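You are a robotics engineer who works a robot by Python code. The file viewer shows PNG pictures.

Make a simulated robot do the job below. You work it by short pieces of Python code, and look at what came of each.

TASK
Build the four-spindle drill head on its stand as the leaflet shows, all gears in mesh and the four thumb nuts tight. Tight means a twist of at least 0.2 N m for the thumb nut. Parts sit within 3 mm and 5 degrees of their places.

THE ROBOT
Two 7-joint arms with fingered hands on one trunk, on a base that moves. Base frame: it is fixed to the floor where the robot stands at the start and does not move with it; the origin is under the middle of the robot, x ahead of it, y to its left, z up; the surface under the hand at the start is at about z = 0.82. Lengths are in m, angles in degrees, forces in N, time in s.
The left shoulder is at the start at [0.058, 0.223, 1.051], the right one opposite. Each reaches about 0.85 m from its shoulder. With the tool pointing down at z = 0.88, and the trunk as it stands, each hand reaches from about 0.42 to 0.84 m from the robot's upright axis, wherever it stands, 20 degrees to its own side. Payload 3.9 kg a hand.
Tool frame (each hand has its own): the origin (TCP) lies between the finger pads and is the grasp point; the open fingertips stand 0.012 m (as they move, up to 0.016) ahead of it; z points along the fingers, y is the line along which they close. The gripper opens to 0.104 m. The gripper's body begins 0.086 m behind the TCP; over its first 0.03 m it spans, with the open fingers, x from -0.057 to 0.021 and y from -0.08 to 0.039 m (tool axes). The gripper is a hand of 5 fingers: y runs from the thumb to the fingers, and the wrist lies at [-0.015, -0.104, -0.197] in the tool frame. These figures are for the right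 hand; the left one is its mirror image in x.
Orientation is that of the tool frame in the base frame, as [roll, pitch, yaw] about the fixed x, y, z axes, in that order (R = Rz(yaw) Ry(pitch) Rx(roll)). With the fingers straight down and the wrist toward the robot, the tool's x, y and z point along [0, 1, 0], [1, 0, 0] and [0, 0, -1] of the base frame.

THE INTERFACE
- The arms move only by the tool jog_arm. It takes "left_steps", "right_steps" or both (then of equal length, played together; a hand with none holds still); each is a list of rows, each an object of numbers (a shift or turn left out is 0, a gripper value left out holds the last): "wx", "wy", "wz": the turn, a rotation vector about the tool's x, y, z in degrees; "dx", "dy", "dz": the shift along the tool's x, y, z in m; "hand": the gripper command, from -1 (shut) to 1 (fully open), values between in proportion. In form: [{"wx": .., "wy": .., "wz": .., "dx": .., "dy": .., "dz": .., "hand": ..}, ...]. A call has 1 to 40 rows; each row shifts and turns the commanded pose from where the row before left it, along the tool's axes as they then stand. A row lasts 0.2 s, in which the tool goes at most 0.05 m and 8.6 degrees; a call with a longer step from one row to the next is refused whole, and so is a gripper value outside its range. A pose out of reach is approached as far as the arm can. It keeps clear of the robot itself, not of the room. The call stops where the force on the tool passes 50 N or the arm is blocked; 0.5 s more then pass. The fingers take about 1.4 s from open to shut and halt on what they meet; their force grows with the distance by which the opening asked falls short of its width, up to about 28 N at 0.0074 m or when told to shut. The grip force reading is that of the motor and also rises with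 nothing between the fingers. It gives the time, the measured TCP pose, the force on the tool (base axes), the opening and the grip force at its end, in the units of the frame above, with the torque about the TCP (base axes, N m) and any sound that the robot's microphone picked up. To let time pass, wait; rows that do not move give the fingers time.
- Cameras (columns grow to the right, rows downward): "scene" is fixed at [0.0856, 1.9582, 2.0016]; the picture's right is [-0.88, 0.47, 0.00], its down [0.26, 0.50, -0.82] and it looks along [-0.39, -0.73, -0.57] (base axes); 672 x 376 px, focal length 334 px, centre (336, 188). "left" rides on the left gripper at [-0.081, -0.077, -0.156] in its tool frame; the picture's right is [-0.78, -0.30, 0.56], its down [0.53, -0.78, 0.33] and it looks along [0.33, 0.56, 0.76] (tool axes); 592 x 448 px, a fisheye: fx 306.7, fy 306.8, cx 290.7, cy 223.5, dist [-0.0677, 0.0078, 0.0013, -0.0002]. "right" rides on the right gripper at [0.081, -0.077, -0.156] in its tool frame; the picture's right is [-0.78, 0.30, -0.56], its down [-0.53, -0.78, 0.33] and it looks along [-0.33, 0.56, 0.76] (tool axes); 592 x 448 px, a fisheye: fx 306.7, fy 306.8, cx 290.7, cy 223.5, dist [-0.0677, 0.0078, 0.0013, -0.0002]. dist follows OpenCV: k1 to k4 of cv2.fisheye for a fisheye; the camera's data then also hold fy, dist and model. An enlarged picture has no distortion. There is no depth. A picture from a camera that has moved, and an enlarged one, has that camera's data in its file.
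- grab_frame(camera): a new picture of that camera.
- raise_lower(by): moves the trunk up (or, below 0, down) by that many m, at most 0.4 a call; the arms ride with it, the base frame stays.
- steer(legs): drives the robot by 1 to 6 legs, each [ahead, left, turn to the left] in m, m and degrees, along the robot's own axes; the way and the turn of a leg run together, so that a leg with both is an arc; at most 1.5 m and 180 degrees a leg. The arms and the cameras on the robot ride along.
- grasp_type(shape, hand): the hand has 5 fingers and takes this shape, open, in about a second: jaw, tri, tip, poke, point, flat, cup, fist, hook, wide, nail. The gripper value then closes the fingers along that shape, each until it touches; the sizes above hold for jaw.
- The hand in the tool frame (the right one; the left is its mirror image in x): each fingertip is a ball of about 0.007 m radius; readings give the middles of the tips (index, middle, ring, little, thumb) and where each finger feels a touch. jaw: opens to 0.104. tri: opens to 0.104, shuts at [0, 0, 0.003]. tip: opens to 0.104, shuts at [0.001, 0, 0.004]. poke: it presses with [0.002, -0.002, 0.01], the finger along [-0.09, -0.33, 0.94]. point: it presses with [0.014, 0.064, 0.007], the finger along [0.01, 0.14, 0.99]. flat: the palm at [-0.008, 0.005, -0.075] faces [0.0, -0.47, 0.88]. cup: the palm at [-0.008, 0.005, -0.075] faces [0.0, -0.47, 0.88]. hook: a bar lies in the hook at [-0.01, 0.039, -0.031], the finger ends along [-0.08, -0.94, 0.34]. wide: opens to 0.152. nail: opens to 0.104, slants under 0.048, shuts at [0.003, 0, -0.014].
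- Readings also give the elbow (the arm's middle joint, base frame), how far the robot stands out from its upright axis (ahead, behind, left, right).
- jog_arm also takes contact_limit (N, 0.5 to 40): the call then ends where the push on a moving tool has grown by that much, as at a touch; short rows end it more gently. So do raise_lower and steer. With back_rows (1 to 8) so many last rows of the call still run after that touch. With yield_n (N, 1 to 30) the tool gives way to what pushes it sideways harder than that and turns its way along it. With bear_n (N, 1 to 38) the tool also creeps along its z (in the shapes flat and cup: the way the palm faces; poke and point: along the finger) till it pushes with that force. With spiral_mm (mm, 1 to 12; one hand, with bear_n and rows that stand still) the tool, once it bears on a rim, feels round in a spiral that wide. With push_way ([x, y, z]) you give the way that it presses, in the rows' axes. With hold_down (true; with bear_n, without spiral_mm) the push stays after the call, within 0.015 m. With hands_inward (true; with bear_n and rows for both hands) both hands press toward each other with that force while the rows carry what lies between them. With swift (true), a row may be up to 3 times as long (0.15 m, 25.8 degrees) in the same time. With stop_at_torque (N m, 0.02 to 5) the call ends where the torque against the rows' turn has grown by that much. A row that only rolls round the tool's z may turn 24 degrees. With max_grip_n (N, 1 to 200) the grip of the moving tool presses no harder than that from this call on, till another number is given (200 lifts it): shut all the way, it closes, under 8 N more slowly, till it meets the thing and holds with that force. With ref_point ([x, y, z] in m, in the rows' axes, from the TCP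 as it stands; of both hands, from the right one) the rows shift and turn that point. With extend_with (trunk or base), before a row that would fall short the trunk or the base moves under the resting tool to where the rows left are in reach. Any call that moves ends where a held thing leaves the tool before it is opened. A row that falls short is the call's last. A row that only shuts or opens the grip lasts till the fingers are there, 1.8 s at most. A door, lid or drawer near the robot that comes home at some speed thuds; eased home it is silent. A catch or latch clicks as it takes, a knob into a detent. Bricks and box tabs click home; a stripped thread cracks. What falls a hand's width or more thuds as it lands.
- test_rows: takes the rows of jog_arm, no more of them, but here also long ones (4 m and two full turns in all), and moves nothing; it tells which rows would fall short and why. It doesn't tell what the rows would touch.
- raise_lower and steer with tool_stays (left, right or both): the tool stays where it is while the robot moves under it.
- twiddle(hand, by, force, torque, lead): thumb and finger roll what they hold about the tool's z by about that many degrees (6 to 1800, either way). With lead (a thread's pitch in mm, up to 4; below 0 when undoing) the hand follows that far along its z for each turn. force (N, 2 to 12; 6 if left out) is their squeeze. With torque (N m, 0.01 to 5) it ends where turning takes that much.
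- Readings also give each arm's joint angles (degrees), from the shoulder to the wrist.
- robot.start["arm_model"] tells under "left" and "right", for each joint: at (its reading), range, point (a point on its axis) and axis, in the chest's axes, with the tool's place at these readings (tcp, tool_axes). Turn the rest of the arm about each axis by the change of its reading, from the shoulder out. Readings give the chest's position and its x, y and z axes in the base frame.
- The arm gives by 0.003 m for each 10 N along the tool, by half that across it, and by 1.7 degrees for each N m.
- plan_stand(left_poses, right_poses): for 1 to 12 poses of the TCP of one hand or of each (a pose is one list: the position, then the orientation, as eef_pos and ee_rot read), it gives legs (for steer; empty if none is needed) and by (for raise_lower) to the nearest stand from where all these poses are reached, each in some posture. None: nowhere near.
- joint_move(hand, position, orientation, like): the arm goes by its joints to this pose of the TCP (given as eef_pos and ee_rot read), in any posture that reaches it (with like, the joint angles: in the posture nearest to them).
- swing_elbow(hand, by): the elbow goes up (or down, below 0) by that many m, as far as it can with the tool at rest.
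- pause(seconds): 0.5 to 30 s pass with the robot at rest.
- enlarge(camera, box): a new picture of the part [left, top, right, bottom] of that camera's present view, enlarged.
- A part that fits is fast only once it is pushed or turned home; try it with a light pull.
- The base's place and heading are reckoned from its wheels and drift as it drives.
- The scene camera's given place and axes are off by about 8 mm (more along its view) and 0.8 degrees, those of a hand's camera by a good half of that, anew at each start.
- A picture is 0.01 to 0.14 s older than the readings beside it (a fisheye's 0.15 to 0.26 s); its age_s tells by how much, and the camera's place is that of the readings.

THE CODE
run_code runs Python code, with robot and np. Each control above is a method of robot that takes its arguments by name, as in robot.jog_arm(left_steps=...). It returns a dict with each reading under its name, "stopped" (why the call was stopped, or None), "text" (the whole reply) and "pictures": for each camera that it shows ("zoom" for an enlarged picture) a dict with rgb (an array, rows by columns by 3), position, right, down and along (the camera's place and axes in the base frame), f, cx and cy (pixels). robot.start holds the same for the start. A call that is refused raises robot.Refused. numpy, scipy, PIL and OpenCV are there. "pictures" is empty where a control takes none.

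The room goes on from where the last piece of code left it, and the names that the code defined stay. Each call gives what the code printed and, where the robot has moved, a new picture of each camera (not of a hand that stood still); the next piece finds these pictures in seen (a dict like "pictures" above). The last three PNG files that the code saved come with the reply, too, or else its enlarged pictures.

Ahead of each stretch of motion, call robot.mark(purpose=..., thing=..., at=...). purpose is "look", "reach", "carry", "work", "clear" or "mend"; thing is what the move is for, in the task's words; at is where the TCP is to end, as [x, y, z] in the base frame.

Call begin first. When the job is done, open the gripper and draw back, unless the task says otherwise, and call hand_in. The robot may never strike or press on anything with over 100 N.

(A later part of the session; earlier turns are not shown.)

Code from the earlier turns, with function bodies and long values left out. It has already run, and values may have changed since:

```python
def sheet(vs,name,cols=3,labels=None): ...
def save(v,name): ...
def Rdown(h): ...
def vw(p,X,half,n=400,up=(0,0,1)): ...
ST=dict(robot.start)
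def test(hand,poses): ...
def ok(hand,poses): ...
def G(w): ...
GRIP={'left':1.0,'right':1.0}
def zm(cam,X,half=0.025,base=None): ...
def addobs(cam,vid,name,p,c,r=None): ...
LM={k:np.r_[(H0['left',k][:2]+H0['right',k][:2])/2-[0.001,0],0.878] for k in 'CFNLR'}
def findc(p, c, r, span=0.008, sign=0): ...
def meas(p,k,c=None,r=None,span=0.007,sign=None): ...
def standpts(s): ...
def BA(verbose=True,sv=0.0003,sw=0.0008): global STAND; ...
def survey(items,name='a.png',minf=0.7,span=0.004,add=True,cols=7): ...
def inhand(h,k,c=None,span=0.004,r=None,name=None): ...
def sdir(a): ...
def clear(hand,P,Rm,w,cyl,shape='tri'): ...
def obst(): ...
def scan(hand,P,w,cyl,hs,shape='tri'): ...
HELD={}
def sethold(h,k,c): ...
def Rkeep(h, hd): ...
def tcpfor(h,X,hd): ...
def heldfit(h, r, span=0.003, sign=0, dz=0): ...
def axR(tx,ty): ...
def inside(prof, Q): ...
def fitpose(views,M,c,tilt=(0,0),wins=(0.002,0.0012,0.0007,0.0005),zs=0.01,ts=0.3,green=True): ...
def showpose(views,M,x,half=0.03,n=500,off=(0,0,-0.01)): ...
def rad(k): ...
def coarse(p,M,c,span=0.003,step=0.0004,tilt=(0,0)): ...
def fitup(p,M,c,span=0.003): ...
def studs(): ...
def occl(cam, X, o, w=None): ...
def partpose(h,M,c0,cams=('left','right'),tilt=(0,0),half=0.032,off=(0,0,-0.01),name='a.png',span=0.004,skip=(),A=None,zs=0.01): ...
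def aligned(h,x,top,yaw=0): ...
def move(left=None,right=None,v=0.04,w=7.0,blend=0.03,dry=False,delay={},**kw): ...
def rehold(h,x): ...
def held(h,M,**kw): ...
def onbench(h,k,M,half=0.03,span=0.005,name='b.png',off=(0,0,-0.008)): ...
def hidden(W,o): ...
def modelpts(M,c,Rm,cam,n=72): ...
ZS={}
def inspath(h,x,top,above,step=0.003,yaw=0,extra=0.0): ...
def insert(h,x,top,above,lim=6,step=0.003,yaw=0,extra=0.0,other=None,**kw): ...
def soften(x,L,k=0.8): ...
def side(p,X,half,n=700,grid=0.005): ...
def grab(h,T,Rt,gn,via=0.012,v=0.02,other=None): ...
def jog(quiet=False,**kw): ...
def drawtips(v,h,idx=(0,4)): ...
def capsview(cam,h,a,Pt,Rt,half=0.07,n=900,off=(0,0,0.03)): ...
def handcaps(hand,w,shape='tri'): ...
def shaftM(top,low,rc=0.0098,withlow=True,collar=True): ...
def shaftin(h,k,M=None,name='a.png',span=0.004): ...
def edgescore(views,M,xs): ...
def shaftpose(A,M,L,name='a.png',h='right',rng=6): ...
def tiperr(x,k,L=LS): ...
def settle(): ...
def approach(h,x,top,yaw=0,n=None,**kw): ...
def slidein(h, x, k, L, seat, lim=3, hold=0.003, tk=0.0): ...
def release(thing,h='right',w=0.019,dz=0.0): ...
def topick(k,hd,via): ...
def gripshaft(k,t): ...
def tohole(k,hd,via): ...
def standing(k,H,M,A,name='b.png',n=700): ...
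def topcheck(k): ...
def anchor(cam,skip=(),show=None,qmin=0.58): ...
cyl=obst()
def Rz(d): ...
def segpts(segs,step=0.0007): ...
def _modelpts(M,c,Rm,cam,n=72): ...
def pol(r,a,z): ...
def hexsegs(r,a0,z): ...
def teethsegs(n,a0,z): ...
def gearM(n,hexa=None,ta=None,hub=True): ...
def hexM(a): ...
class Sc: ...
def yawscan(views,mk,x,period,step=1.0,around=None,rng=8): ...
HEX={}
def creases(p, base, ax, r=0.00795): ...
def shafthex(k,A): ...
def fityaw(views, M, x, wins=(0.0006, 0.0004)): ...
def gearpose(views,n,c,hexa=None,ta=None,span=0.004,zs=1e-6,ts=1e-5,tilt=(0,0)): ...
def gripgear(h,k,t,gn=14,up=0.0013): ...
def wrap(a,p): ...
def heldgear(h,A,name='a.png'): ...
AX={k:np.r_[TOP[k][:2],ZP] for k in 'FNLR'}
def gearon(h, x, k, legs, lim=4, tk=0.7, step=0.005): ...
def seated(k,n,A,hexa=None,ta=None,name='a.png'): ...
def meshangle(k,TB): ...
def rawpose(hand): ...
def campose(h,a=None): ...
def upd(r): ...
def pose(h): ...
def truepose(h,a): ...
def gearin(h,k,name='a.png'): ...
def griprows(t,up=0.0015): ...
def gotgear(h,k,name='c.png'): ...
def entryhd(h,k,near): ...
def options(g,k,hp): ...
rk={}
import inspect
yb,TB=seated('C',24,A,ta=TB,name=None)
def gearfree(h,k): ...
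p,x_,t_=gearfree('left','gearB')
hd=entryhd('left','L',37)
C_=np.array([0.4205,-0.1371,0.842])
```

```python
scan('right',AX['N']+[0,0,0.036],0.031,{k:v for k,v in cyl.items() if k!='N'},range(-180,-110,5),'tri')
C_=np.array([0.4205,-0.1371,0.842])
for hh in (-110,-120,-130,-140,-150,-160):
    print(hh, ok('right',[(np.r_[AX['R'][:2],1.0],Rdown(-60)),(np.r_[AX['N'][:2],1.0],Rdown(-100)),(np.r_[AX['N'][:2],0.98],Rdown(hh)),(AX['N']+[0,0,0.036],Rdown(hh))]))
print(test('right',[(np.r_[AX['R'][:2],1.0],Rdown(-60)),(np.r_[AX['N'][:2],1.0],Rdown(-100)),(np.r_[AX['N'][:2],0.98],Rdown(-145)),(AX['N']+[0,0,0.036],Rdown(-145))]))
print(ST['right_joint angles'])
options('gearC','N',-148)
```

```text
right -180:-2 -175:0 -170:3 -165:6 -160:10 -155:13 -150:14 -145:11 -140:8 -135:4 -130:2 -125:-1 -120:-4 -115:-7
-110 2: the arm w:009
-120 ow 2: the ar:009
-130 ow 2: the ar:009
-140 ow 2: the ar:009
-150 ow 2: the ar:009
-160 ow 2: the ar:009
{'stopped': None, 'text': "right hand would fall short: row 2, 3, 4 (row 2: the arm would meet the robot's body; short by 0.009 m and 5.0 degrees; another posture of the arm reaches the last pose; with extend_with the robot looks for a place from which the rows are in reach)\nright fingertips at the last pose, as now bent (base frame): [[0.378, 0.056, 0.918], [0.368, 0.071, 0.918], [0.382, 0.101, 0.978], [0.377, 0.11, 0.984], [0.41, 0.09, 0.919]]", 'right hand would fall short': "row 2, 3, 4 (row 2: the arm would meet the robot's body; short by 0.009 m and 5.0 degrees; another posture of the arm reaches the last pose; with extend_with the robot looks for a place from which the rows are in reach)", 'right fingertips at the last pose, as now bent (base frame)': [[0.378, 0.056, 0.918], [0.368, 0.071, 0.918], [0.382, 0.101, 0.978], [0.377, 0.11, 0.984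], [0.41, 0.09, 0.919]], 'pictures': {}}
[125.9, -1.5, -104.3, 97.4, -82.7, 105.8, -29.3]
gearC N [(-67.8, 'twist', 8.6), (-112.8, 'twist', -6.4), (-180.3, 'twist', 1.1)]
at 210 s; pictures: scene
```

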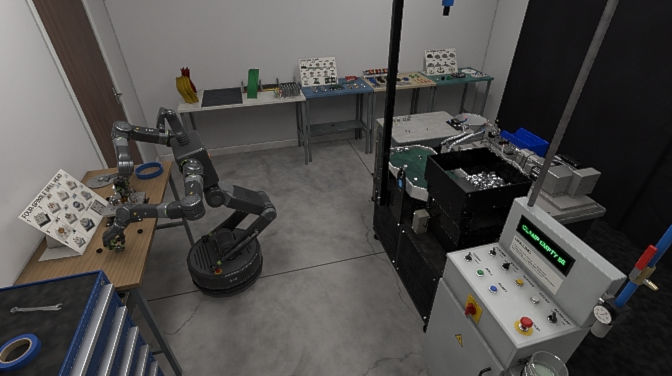

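```python
sethold('left','gearB',x_[:3]); HELD['left'].update(hex=35.9-HELD['left']['hd'],ta=9.7-HELD['left']['hd'])
hd=entryhd('left','L',37)+1.0
Pl,Rl=pose('left'); Pr,Rr=pose('right'); LM['gearC']=C_.copy()
X=tcpfor('left',AX['L']+[0,0,0.0835],hd); print(X,hd)
robot.mark(purpose='carry',thing='small gear',at=X.tolist())
L=[(Pl+[0,0,0.04],Rl,-1),(np.array([0.47,0.27,0.985]),Rkeep('left',12),-1),(np.r_[X[:2]+[0.004,0.04],0.992],Rkeep('left',hd),-1),(np.r_[X[:2],0.988],Rkeep('left',hd),-1),(X,Rkeep('left',hd),-1)]
g=GRIP['right']
Rr_=[(Pr+[0,0,0.03],Rr,g),(np.r_[Pr[:2],0.975],Rr,g),(np.array([0.425,-0.06,0.975]),Rdown(-72),g),(C_+[0,0,0.075],Rdown(-90.8),G(0.04)),(C_+[0,0,0.05],Rdown(-90.8),G(0.04))]
r=move(left=L,right=Rr_,v=0.03)
robot.mark(purpose='reach',thing='small gear',at=C_.tolist())
upd(robot.grasp_type(shape='tip',hand='right')); GRIP['right']=1.0
A={'left':anchor('left')}
x,ha,ta=heldgear('left',A,'a.png')
b=x[:3]+axR(*x[3:])@[0,0,-0.022]; print('bottom-axis',(b-AX['L'])*1000,'hex off',wrap(HEX['L']-ha,60),'mesh',wrap(meshangle('L',TB)-ta,22.5))
xr,tr=gearin('right','gearC','b.png')
```

```text
[0.4508 0.1148 0.9693] 31.68162814806682
t 214.5 stopped: None
  left [0.45  0.115 0.97 ] hd 31.4 tilt 0.1 0.3 F [0.6, -0.1, -0.6] M [0.02, 0.02, 0.02] open 0.0187 grip 13.1
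  right [ 0.4203 -0.1365  0.8914] hd -90.7 tilt 0.2 0.0 F [-0.1, 1.0, -1.1] M [-0.02, -0.02, 0.02] open 0.0394 grip 0.1
   > left_touch: [[-0.0065, 0.0119, 0.0037], [0.007, 0.0106, 0.0042], -, -, [0.0009, -0.0127, 0.0028]]
   > left joints allow a turn about the tool's z of: [260.0, -100.0]
   > right joints allow a turn about the tool's z of: [200.0, -140.0]
    left meas-cmd mm [-1.1 -0.   1.3] deg [ 0.  -0.1 -0.4]
    right meas-cmd mm [-1.4  1.6 -1.1] deg [ 0.4 -0.1 -0. ]
left anchor ['sFL', 'sNL', 'sNR', 'sFR'] res [0.04 0.04 0.07 0.03] off [ 0.71 -0.48 -0.6 ] [0.01 0.01 0.03]
gear [0.4504 0.1143 0.9684] [-0.31  0.04] hex 13.3 teeth 1.9  (diff mod 7.5: 3.5) q 0.91
turned in hand -0.9 hex 13.1 in tool [-0.83    0.0412  1.6886]
bottom-axis [-1.2369 -1.0761 62.4159] hex off 0.2387709170503456 mesh 2.400208951258719
gear [ 0.421  -0.1372  0.8411] [-0.  0.] hex 21.0 teeth 17.0  (diff mod 7.5: 3.4) q 0.96
top in tool [ 0.7956  0.9839 50.3014]
at 215 s; pictures: scene, right, left, a.png, b.png
```

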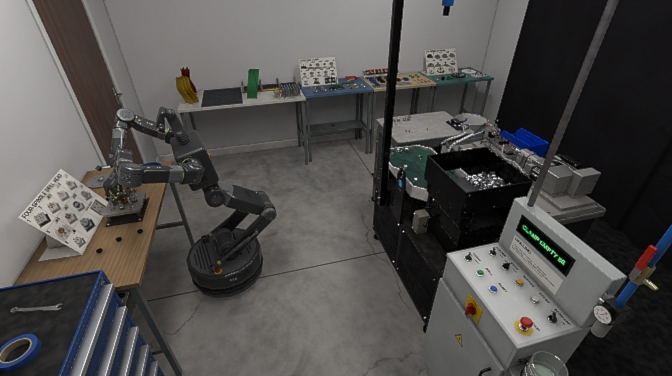

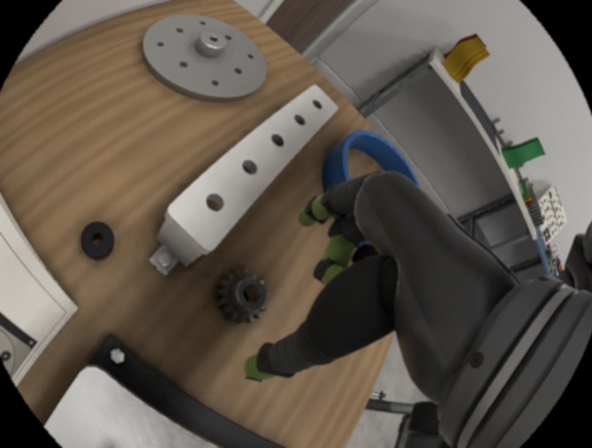

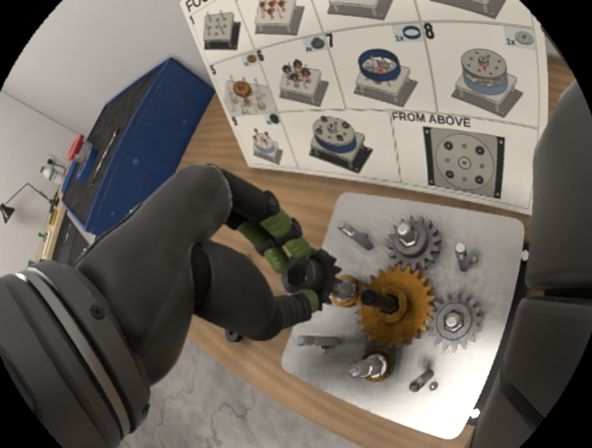

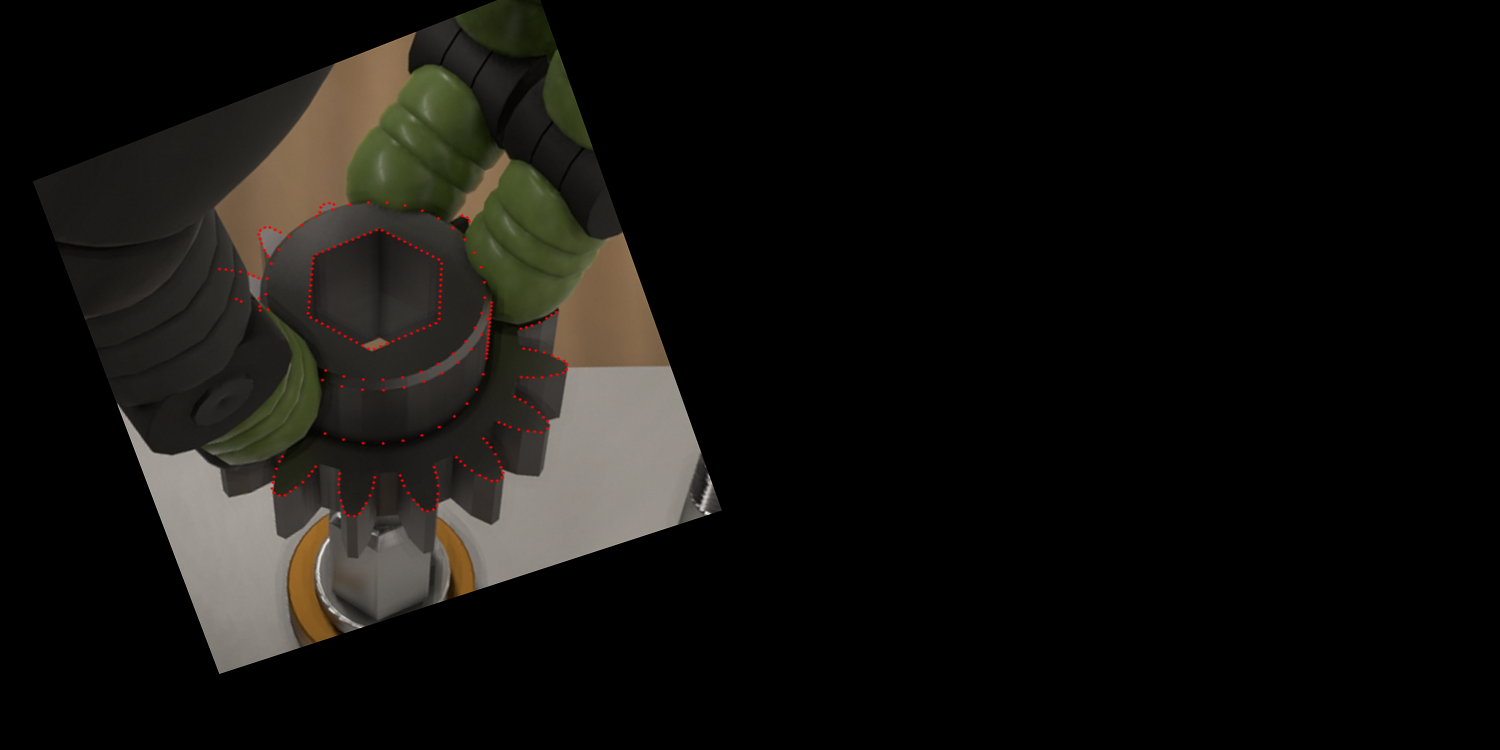

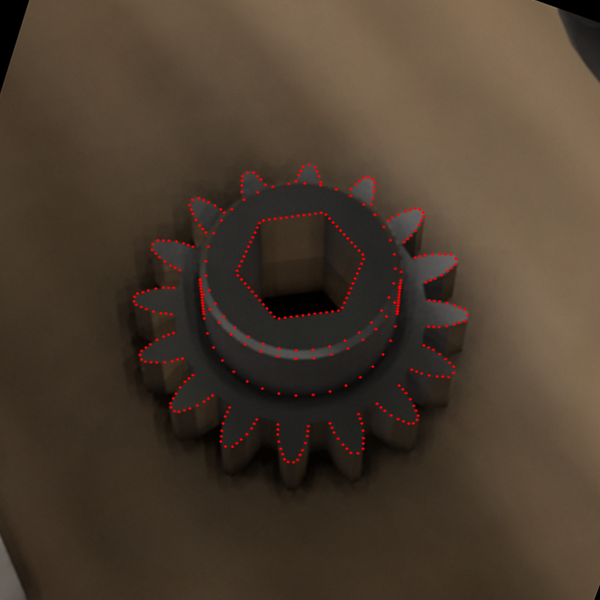

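```python
print(ST['right_elbow'],ST['left_elbow'],ST['right_force'],ST['left_force'])
P,Rm=pose('right'); tgt=P+Rm@(tr-[0.001,0.0003,0.003])
robot.mark(purpose='reach',thing='small gear',at=C_.tolist())
r=move(right=[(tgt+[0,0,0.012],Rdown(-90.8),G(0.042)),(tgt,Rdown(-90.8),G(0.038))],v=0.02)
settle(); xr,tr=gearin('right','gearC','b.png'); print(ST['right_fingertips'])
P,Rm=pose('left'); print(test('left',[(P-[0,0,0.05],Rm)])['text'][:200])
```

```text
[0.3217, -0.2907, 1.2336] [0.3094, 0.3692, 1.204] [-0.4, 0.0, -0.4] [-0.1, 0.1, -1.9]
t 217.4 stopped: None
  right [ 0.4211 -0.137   0.8452] hd -90.7 tilt 0.2 0.1 F [0.0, 0.0, -0.5] M [-0.03, -0.03, -0.03] open 0.0358 grip 0.0
   > left_touch: [[-0.005, 0.0118, 0.0038], [0.0058, 0.011, 0.0042], -, -, [-0.0002, -0.0134, 0.003]]
   > right joints allow a turn about the tool's z of: [190.0, -130.0]
    right meas-cmd mm [-0.3  1.9 -0. ] deg [ 0.6 -0.2  0.1]
gear [ 0.4227 -0.1364  0.8422] [-0.  0.] hex 20.8 teeth 17.2  (diff mod 7.5: 3.8) q 0.92
top in tool [ 1.2228 -0.9956  2.9093]
[[0.0, 0.0261, 0.0043], [-0.0094, -0.0041, -0.0475], [-0.025, -0.0068, -0.0548], [-0.0359, -0.0086, -0.062], [0.0002, -0.0278, 0.0032]]
every row is in reach
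left fingertips at the last pose, as now bent (base frame): [[0.467, 0.116, 0.915], [0.457, 0.13, 0.915], [0.433, 0.133, 0.984], [0.426, 0.143, 0.99], [0.434, 0.106, 0.916]]
at 218 s; pictures: scene, right, b.png
```

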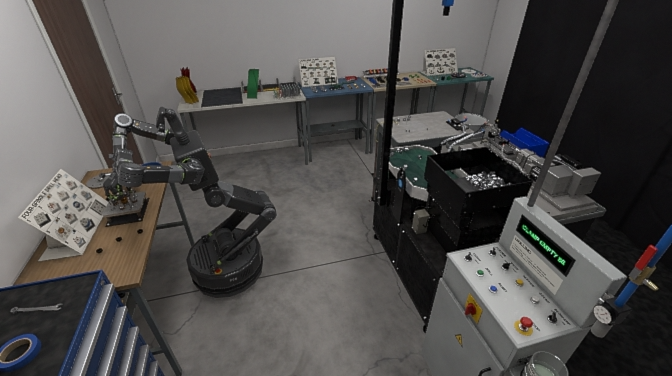

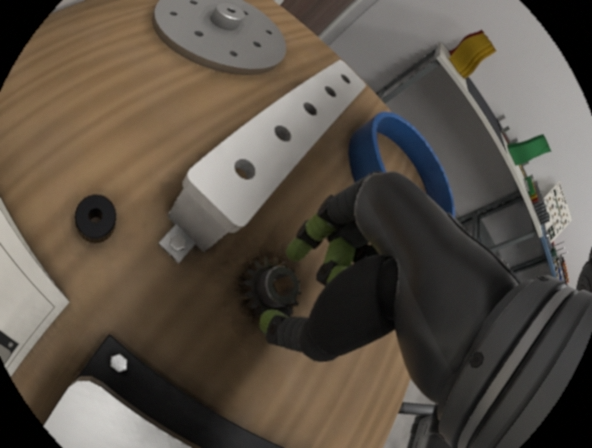

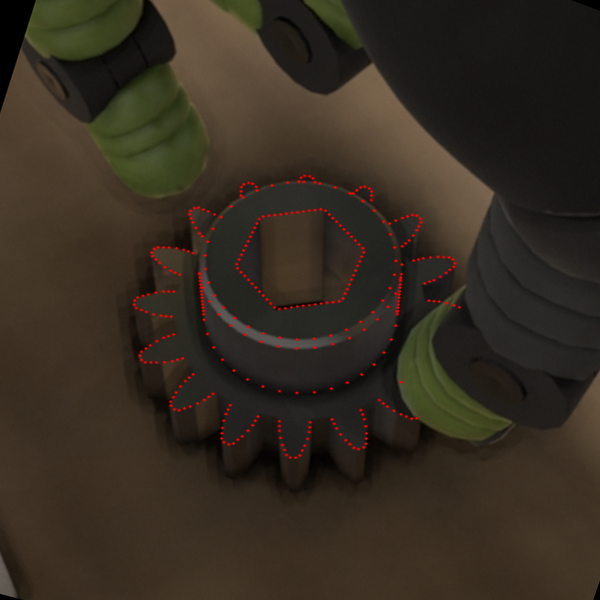

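```python
A={'left':anchor('left')}
x,ha,ta=heldgear('left',A,'a.png')
b=x[:3]+axR(*x[3:])@[0,0,-0.022]; tw=wrap(meshangle('L',TB)-ta,22.5); print('bottom-axis',(b-AX['L'])*1000,'hex off',wrap(HEX['L']-ha,60),'mesh',tw)
robot.mark(purpose='carry',thing='small gear',at=(AX['L']+[0,0,0.037]).tolist())
r=gearon('left',x,'L',[(0.078,0.5),(0.054,0.8),(0.047,tw),(0.037,tw)])
print(r['stopped'])
if not r['stopped']:
    robot.mark(purpose='reach',thing='small gear',at=C_.tolist())
    r=jog(right_steps=[dict(dx=0.001,dy=-0.0002,hand=G(0.029)),dict(dz=0.0027),dict(dx=0.0),dict(hand=-1.0)],max_grip_n=8)
settle()
A={'left':anchor('left')}
y,a=seated('L',16,A,name='a.png'); print('mesh want',meshangle('L',TB)%22.5)
gotgear('right','gearC',name='c.png'); print(ST['right_touch'],ST['right_opening'],ST['right_fingertips'])
```

```text
left anchor ['sFL', 'sNL', 'sNR', 'sFR'] res [0.04 0.05 0.08 0.02] off [ 0.8  -0.49 -0.65] [0.01 0.01 0.03]
gear [0.4505 0.1143 0.9684] [-0.26  0.04] hex 13.5 teeth 1.9  (diff mod 7.5: 3.4) q 0.88
turned in hand -0.9 hex 13.1 in tool [-0.9017  0.0281  1.7519]
bottom-axis [-1.213  -1.0269 62.3521] hex off 0.2339793417263678 mesh 2.395417375934727
t 220.7 stopped: None
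  left [0.4496 0.118  0.9209] hd 33.7 tilt -0.1 0.6 F [1.0, 0.1, -0.9] M [0.0, -0.01, 0.01] open 0.0179 grip 12.9
   > left_touch: [[-0.0056, 0.0118, 0.0034], [0.006, 0.0114, 0.004], -, -, [-0.0006, -0.0137, 0.0033]]
   > left joints allow a turn about the tool's z of: [270.0, -90.0]
    left meas-cmd mm [-2.5  2.1 -0.5] deg [ 0.2 -0.1 -0.4]
to go mm [-1.5228  2.0329 -1.9098]
None
t 222.2 stopped: None
  right [ 0.4221 -0.1354  0.8429] hd -90.7 tilt 0.2 -0.0 F [1.6, 0.8, 0.7] M [0.01, -0.06, 0.0] open 0.0256 grip 7.8
   > left_mean force: [0.09, 0.0, -1.28]
   > left_touch: [[-0.0068, 0.0118, 0.0043], [0.0059, 0.0112, 0.0037], -, -, [-0.0002, -0.0132, 0.0026]]
   > right_mean force: [0.1, 0.12, -0.07]
   > right_touch: [[0.0005, 0.014, 0.0034], -, -, -, [-0.0001, -0.0117, 0.0025]]
   > right joints allow a turn about the tool's z of: [190.0, -130.0]
    right meas-cmd mm [-0.3  3.4  0.4] deg [ 0.6 -0.1  0.1]
left anchor ['sFL', 'sNR', 'sFR'] res [0.04 0.06 0.04] off [ 1.78 -1.35 -2.46] [-0.   -0.01  0.03]
L hub top - axis [-0.42  0.11 35.95] tilt [ 0.71 -2.93] teeth 3.81 q 0.73
mesh want 4.261438034208368
gear [ 0.4231 -0.1355  0.8419] [-0.  0.] hex 20.8 teeth 17.6  (diff mod 7.5: 4.2) q 0.93
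top in tool [ 0.6716 -0.0029  1.365 ]
[[0.0, 0.0141, 0.0042], None, None, None, [0.0007, -0.0119, 0.0037]] 0.0226 [[0.0006, 0.0184, 0.004], [-0.0087, -0.0042, -0.057], [-0.0255, -0.0062, -0.0641], [-0.0366, -0.0072, -0.0684], [0.0001, -0.0182, 0.003]]
at 223 s; pictures: scene, right, left, a.png, c.png
```

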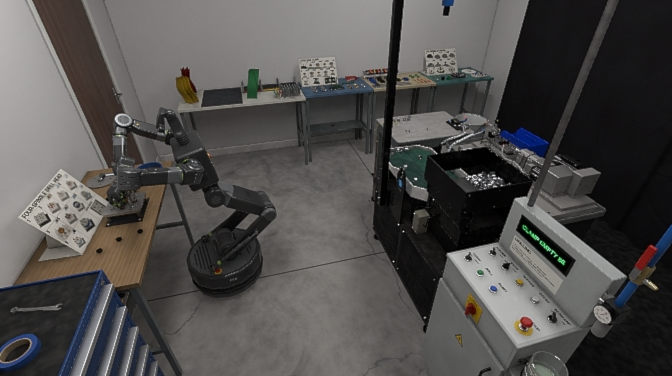

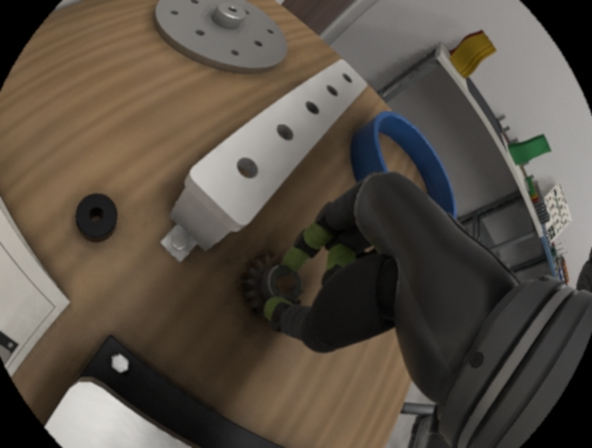

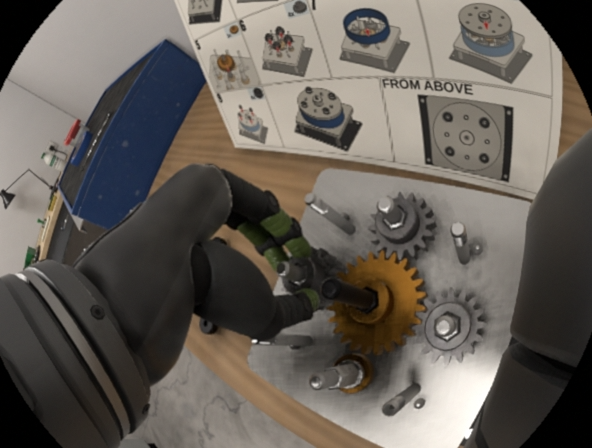

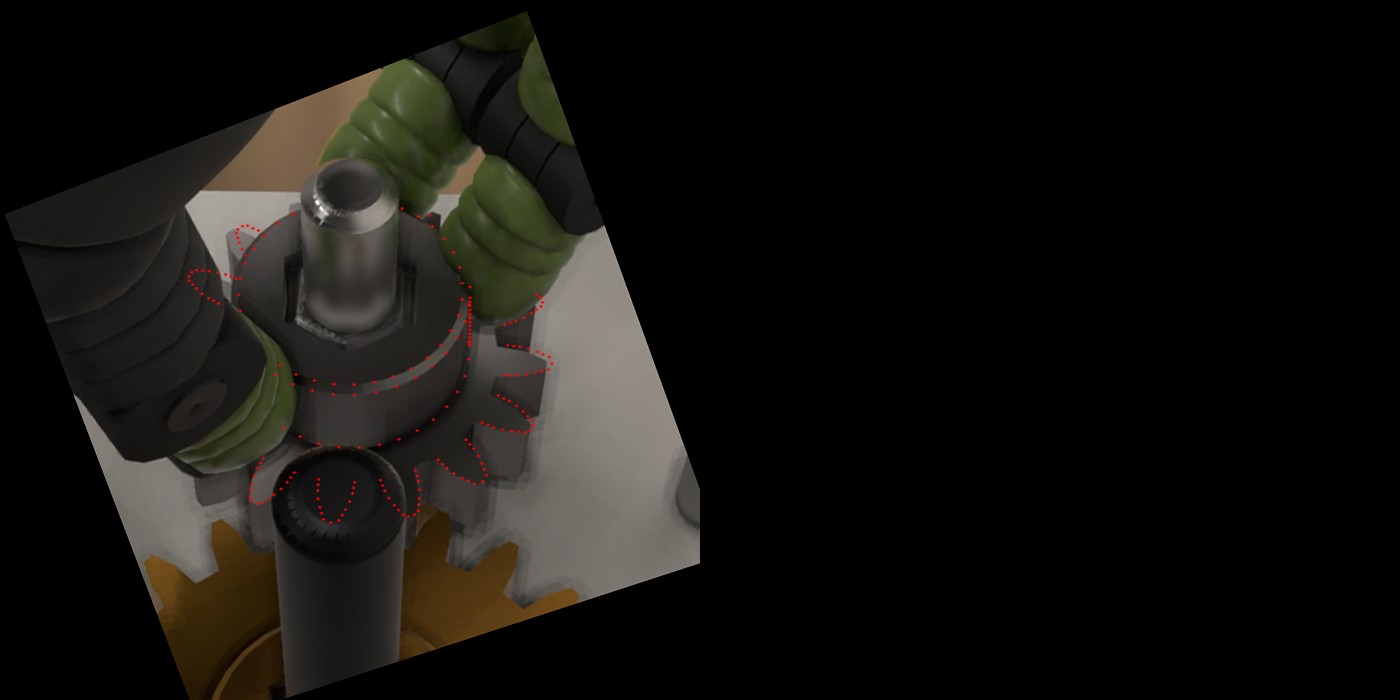

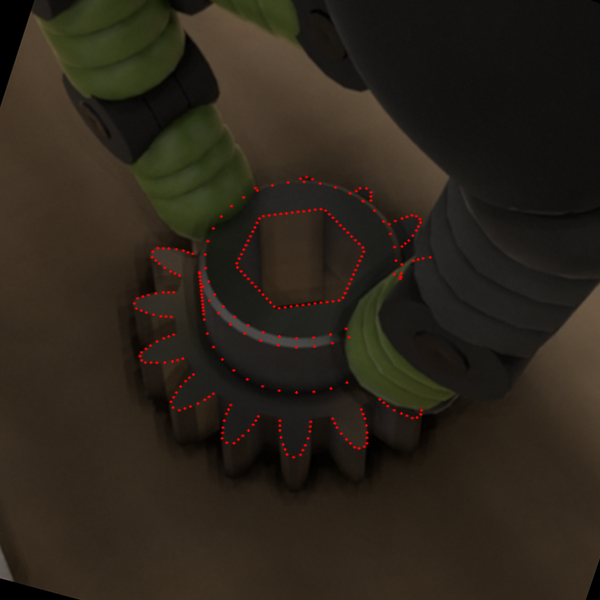

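```python
release('small gear','left',w=0.031,dz=0.002)
robot.mark(purpose='reach',thing='small gear',at=C_.tolist())
r=jog(right_steps=[dict(hand=G(0.0275)),dict(dz=0.0015,dx=0.0003),dict(dx=0.0),dict(hand=-1.0)],max_grip_n=8)
settle()
gotgear('right','gearC',name='c.png'); print(ST['right_touch'],ST['right_opening'],ST['right_fingertips'])
A={'left':anchor('left')}
y,a=seated('L',16,A,name='a.png'); yb,TB=seated('C',24,A,ta=TB,name=None); a,o1=shafthex('N',A); sheet(o1,'b.png',1)
```

```text
left meas-cmd mm [-0.4 -0.3  1. ] deg [ 0.1 -0.1 -0.4]
t 226.4 stopped: None
  right [ 0.4221 -0.137   0.8406] hd -90.6 tilt 0.1 0.1 F [-0.8, 1.1, -0.6] M [0.0, -0.02, 0.02] open 0.0242 grip 7.8
   > left_mean force: [-0.22, -0.16, 0.18]
   > right_mean force: [-0.07, -0.38, 0.32]
   > right_touch: [[-0.0002, 0.0142, 0.004], -, -, -, [0.0004, -0.0121, 0.0016]]
   > right joints allow a turn about the tool's z of: [190.0, -130.0]
    right meas-cmd mm [-0.6  1.7 -0.4] deg [ 0.5 -0.2  0.1]
gear [ 0.423  -0.1375  0.8416] [0. 0.] hex 21.1 teeth 18.0  (diff mod 7.5: 4.4) q 0.91
top in tool [ 0.8818  0.4229 -1.0147]
[[-0.0003, 0.0138, 0.0031], None, None, None, [0.0002, -0.0127, 0.0018]] 0.0243 [[0.0003, 0.0191, 0.0037], [-0.0078, -0.0038, -0.0559], [-0.0249, -0.0059, -0.0643], [-0.0356, -0.0071, -0.0697], [-0.0001, -0.0168, 0.0026]]
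left anchor ['sFL', 'sNR', 'sFR'] res [0.01 0.02 0.01] off [ 0.59  0.99 -0.91] [ 0.01 -0.01 -0.01]
L hub top - axis [-0.29  0.11 33.36] tilt [-0.2   0.24] teeth 3.41 q 0.90
C hub top - axis [ 0.05  0.23 33.16] tilt [-0.21 -0.03] teeth 13.29 q 0.92
hex N 46.5 [(np.float64(46.5), np.float64(2.1))] top off [-0.05 -0.86 -0.19]
at 227 s; pictures: scene, left, c.png, a.png, b.png
```

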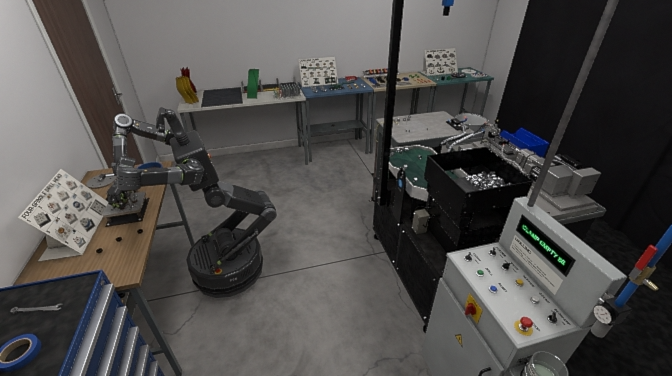

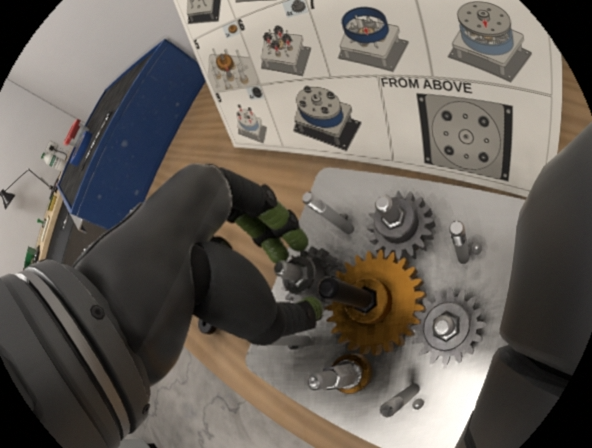

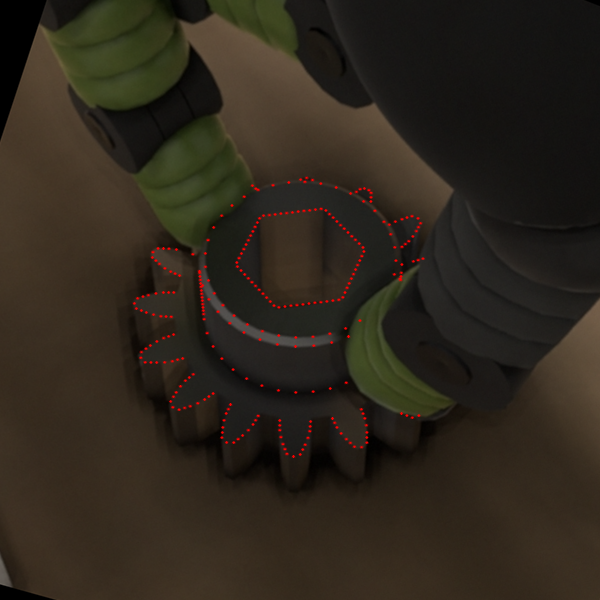

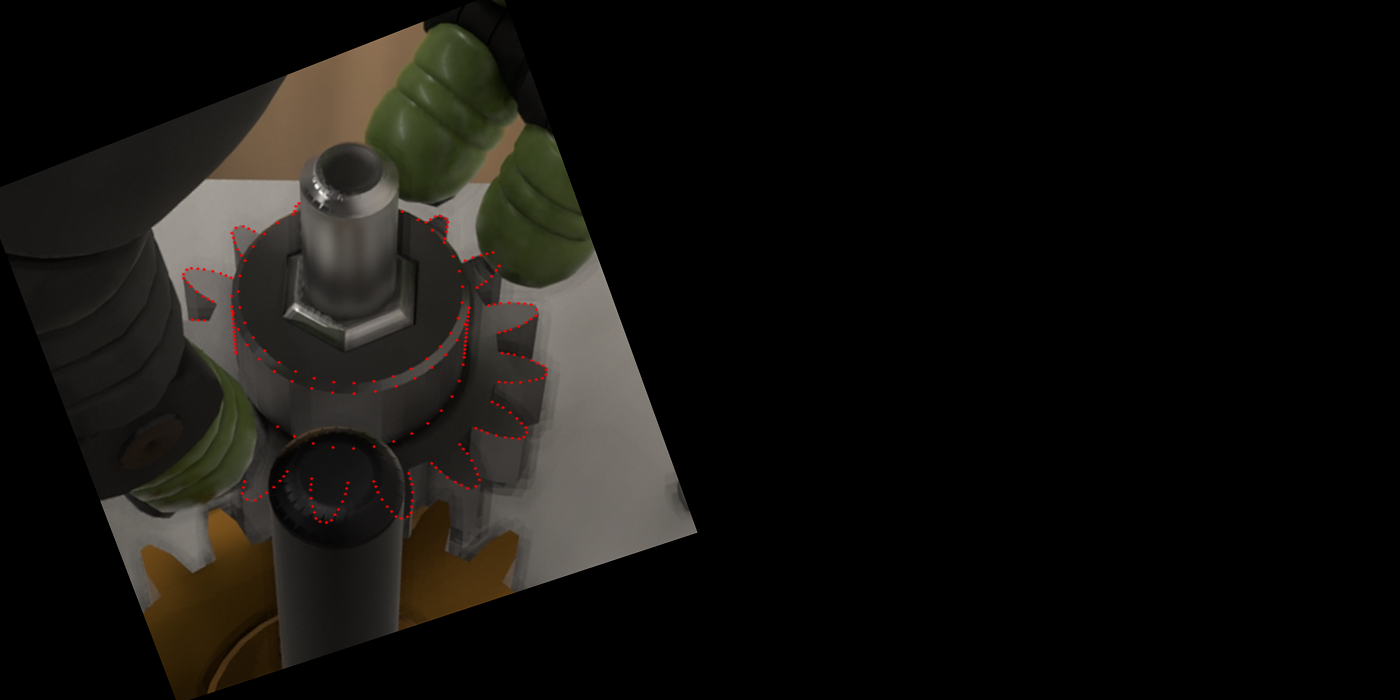

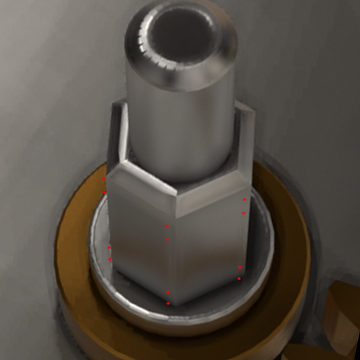

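```python
HELD['right']['ta']-=0.5
hd=entryhd('right','N',3)+2.0
Pl,Rl=pose('left'); Pr,Rr=pose('right')
NUT={'A':np.array([0.5705,0.3584,0.8363]),'B':np.array([0.4867,0.3113,0.8363]),'C':np.array([0.3879,0.2961,0.8363]),'D':np.array([0.5445,-0.1155,0.8363])}
X=tcpfor('right',AX['N']+[0,0,0.0845],hd); print(X,hd)
g=GRIP['left']
L=[(Pl+[0,0,0.03],Rl,g),(np.r_[Pl[:2],0.98],Rl,g),(np.array([0.43,0.20,0.98]),Rdown(5),g),(NUT['C']+[0,0,0.085],Rdown(-55),G(0.04)),(NUT['C']+[0,0,0.045],Rdown(-60),G(0.04))]
Rr_=[(Pr+[0,0,0.02],Rr,-1),(Pr+[0,0,0.065],Rr,-1),(np.array([0.41,-0.08,0.975]),Rkeep('right',-55),-1),(np.r_[X[:2]+[0.0,-0.05],0.992],Rkeep('right',hd-8),-1),(np.r_[X[:2],0.988],Rkeep('right',hd),-1),(X,Rkeep('right',hd),-1)]
robot.mark(purpose='carry',thing='small gear',at=X.tolist())
rows,t=move(left=L,right=Rr_,dry=True,v=0.03,w=6,delay={'right':6}); print(len(rows['left_steps']),t[:200])
r=move(left=L,right=Rr_,v=0.03,w=6,delay={'right':6}); settle()
A={'right':anchor('right'),'left':anchor('left')}
x,ha,ta=heldgear('right',A,'a.png')
b=x[:3]+axR(*x[3:])@[0,0,-0.022]; print('bottom-axis',(b-AX['N'])*1000,'hex off',wrap(HEX['N']-ha,60),'mesh',wrap(meshangle('N',TB)-ta,22.5))
```

```text
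[0.391  0.077  0.9675] 2.2661217811740357
27 every row is in reach
left fingertips at the last pose, as now bent (base frame): [[0.39, 0.272, 0.876], [0.405, 0.28, 0.876], [0.404, 0.314, 0.936], [0.413, 0.321, 0.942], [0.373, 0.316, 0.877]]
righ
t 232.8 stopped: None
  left [0.3861 0.2947 0.8807] hd -59.9 tilt -0.2 0.0 F [-0.5, 0.5, -0.1] M [-0.01, 0.01, 0.0] open 0.0375 grip 0.1
  right [0.3924 0.0766 0.9666] hd 2.1 tilt -0.2 -0.0 F [0.1, -0.1, -1.6] M [-0.02, 0.01, 0.0] open 0.0231 grip 7.9
   > right_touch: [[-0.0006, 0.0139, 0.0043], -, -, -, [0.0007, -0.0113, 0.0029]]
   > left joints allow a turn about the tool's z of: [170.0, -70.0]
   > right joints allow a turn about the tool's z of: [80.0, -80.0]
    left meas-cmd mm [-1.  -1.2  0.6] deg [-0.1 -0.2 -0.2]
    right meas-cmd mm [-0.   0.1  0.5] deg [ 0.4 -0.5 -0. ]
right anchor ['sFL', 'sNL'] res [0.01 0.02] off [ 0.63 -0.47  0.25] [-0.   -0.01 -0.  ]
left anchor ['sFL', 'sFR'] res [0.21 0.22] off [ 0.46 -1.04  1.33] [ 0.05 -0.   -0.05]
gear [0.3933 0.0776 0.9682] [-0.18 -0.81] hex 53.0 teeth 19.7  (diff mod 7.5: 4.2) q 0.93
turned in hand -0.5 hex 53.3 in tool [ 0.9582  0.8278 -1.6461]
bottom-axis [ 2.2644 -0.3096 62.2214] hex off -1.3331545302603445 mesh 7.036574951311991
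at 233 s; pictures: scene, right, left, a.png
```

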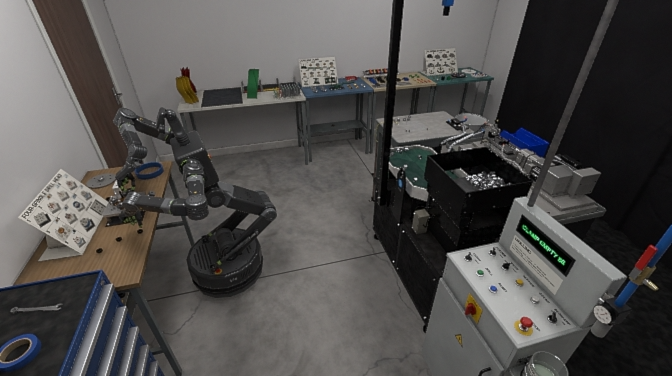

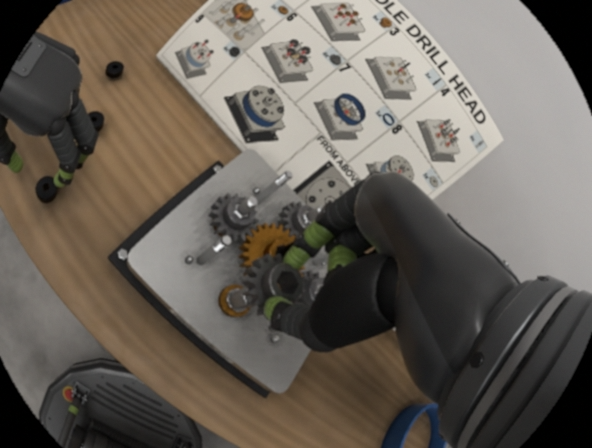

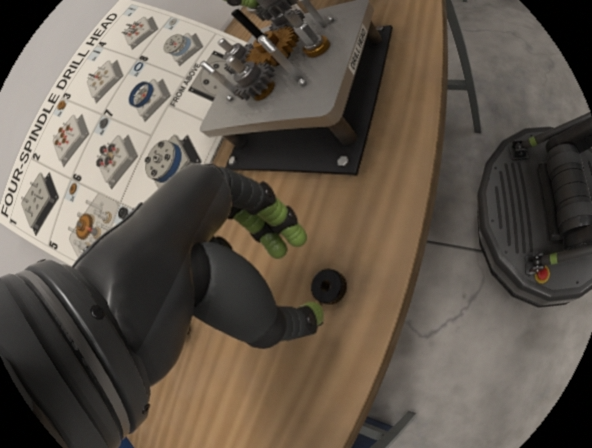

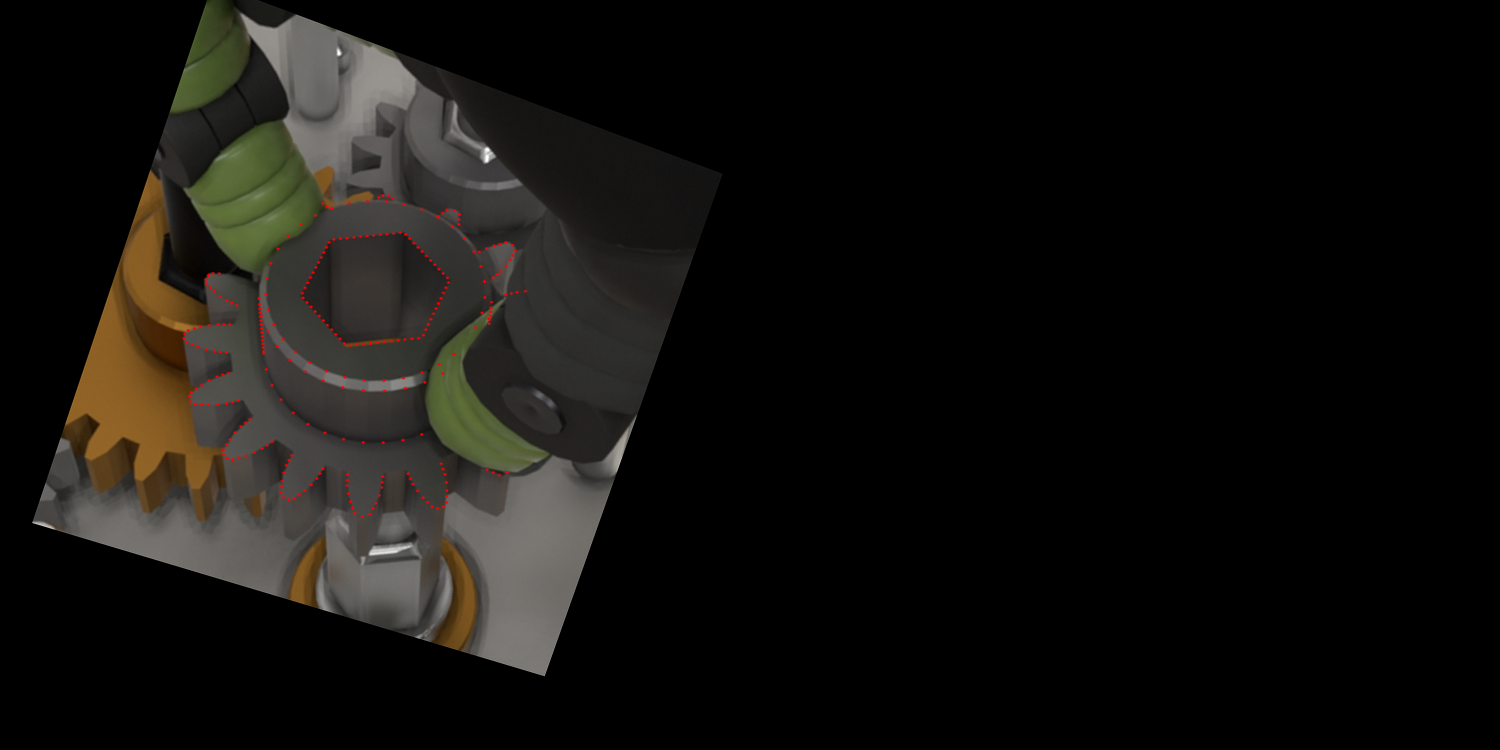

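```python
robot.mark(purpose='carry',thing='small gear',at=(AX['N']+[0,0,0.039]).tolist())
r=gearon('right',x,'N',[(0.078,0.0),(0.053,0.5),(0.047,7.2),(0.039,7.2)])
print(r['stopped']); settle()
A={'right':anchor('right'),'left':anchor('left')}
y,a=seated('N',16,A,name='a.png'); print('mesh want',meshangle('N',TB)%22.5, ST['right_touch'],ST['right_mean force'])
```

```text
t 236.6 stopped: None
  right [0.3885 0.0767 0.9216] hd 9.4 tilt 0.5 -0.0 F [0.2, 0.3, -1.4] M [0.02, -0.04, -0.01] open 0.0233 grip 7.9
   > right_touch: [[-0.0005, 0.0138, 0.0041], -, -, -, [-0.0006, -0.011, 0.003]]
   > right joints allow a turn about the tool's z of: [320.0, -70.0]
    right meas-cmd mm [-1.6  0.5  0.7] deg [ 0.3 -0.4  0.1]
to go mm [-2.0534 -0.0586  0.2404]
None
right anchor ['sFL', 'sNL'] res [0.06 0.07] off [ 0.93 -0.68  1.1 ] [ 0.01 -0.   -0.01]
left anchor ['sFL', 'sNL'] res [0.52 0.53] off [-1.98 -3.81  5.14] [ 0.01 -0.14 -0.01]
N hub top - axis [-0.54 -0.34 40.31] tilt [ 2.95 -0.91] teeth 4.93 q 0.62
mesh want 4.229602254101849 [[0.0009, 0.0141, 0.0036], None, None, None, [0.0001, -0.0114, 0.0036]] [0.91, 0.43, -0.7]
at 237 s; pictures: scene, right, a.png
```

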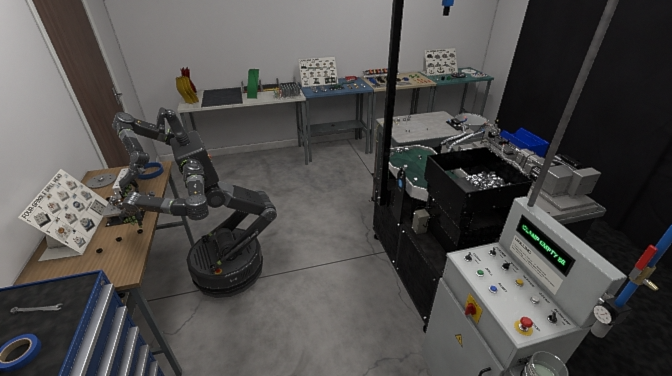

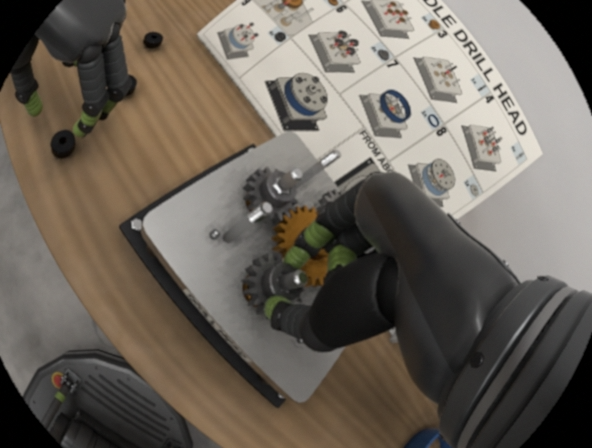

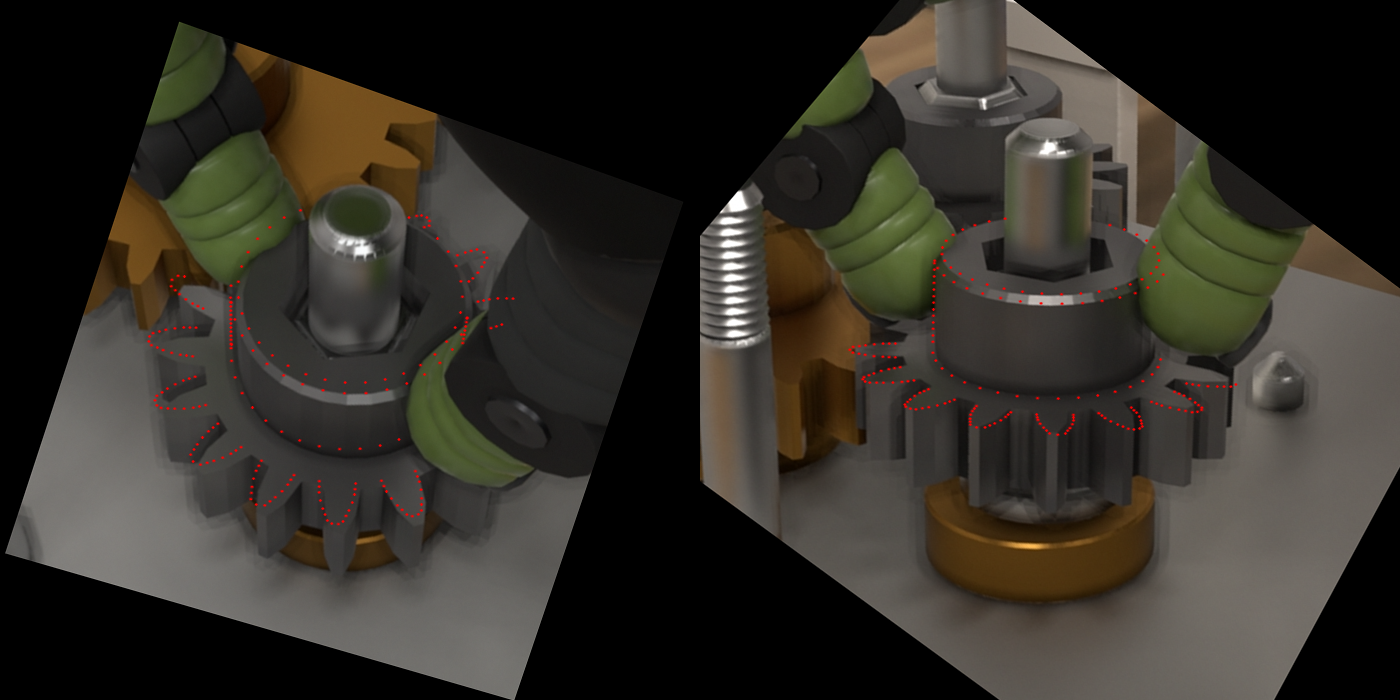

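```python
release('small gear','right',w=0.030,dz=0.003); settle()
A={'right':anchor('right')}
y,a=seated('N',16,A,name='a.png'); print(ST['right_touch'] if 'right_touch' in ST else '',ST['right_mean force'])
p=zm('left',AX['C']+[0,0,0.02],0.09); save(vw(p,AX['C']+[0,0,0.02],0.09,1000),'b.png')
print(ZS.keys())
```

```text
right meas-cmd mm [-0.6  1.   0.9] deg [ 0.2 -0.3  0.1]
right anchor ['sFL', 'sNL'] res [0.08 0.07] off [0.86 0.35 0.6 ] [ 0.02 -0.01 -0.02]
N hub top - axis [-0.47 -0.15 33.86] tilt [ 0.22 -0.12] teeth 2.39 q 0.96
[[0.0009, 0.0141, 0.0036], None, None, None, [0.0001, -0.0114, 0.0036]] [0.24, 0.36, -0.22]
dict_keys([('left', 'rk0'), ('left', 'rk1'), ('right', 'rk2'), ('right', 'rk3'), ('right', 'rk4'), 'cover', 'ringfull', ('right2', 'rk0'), ('right2', 'rk1'), ('right2', 'rk2')])
at 239 s; pictures: scene, right, a.png, b.png
```

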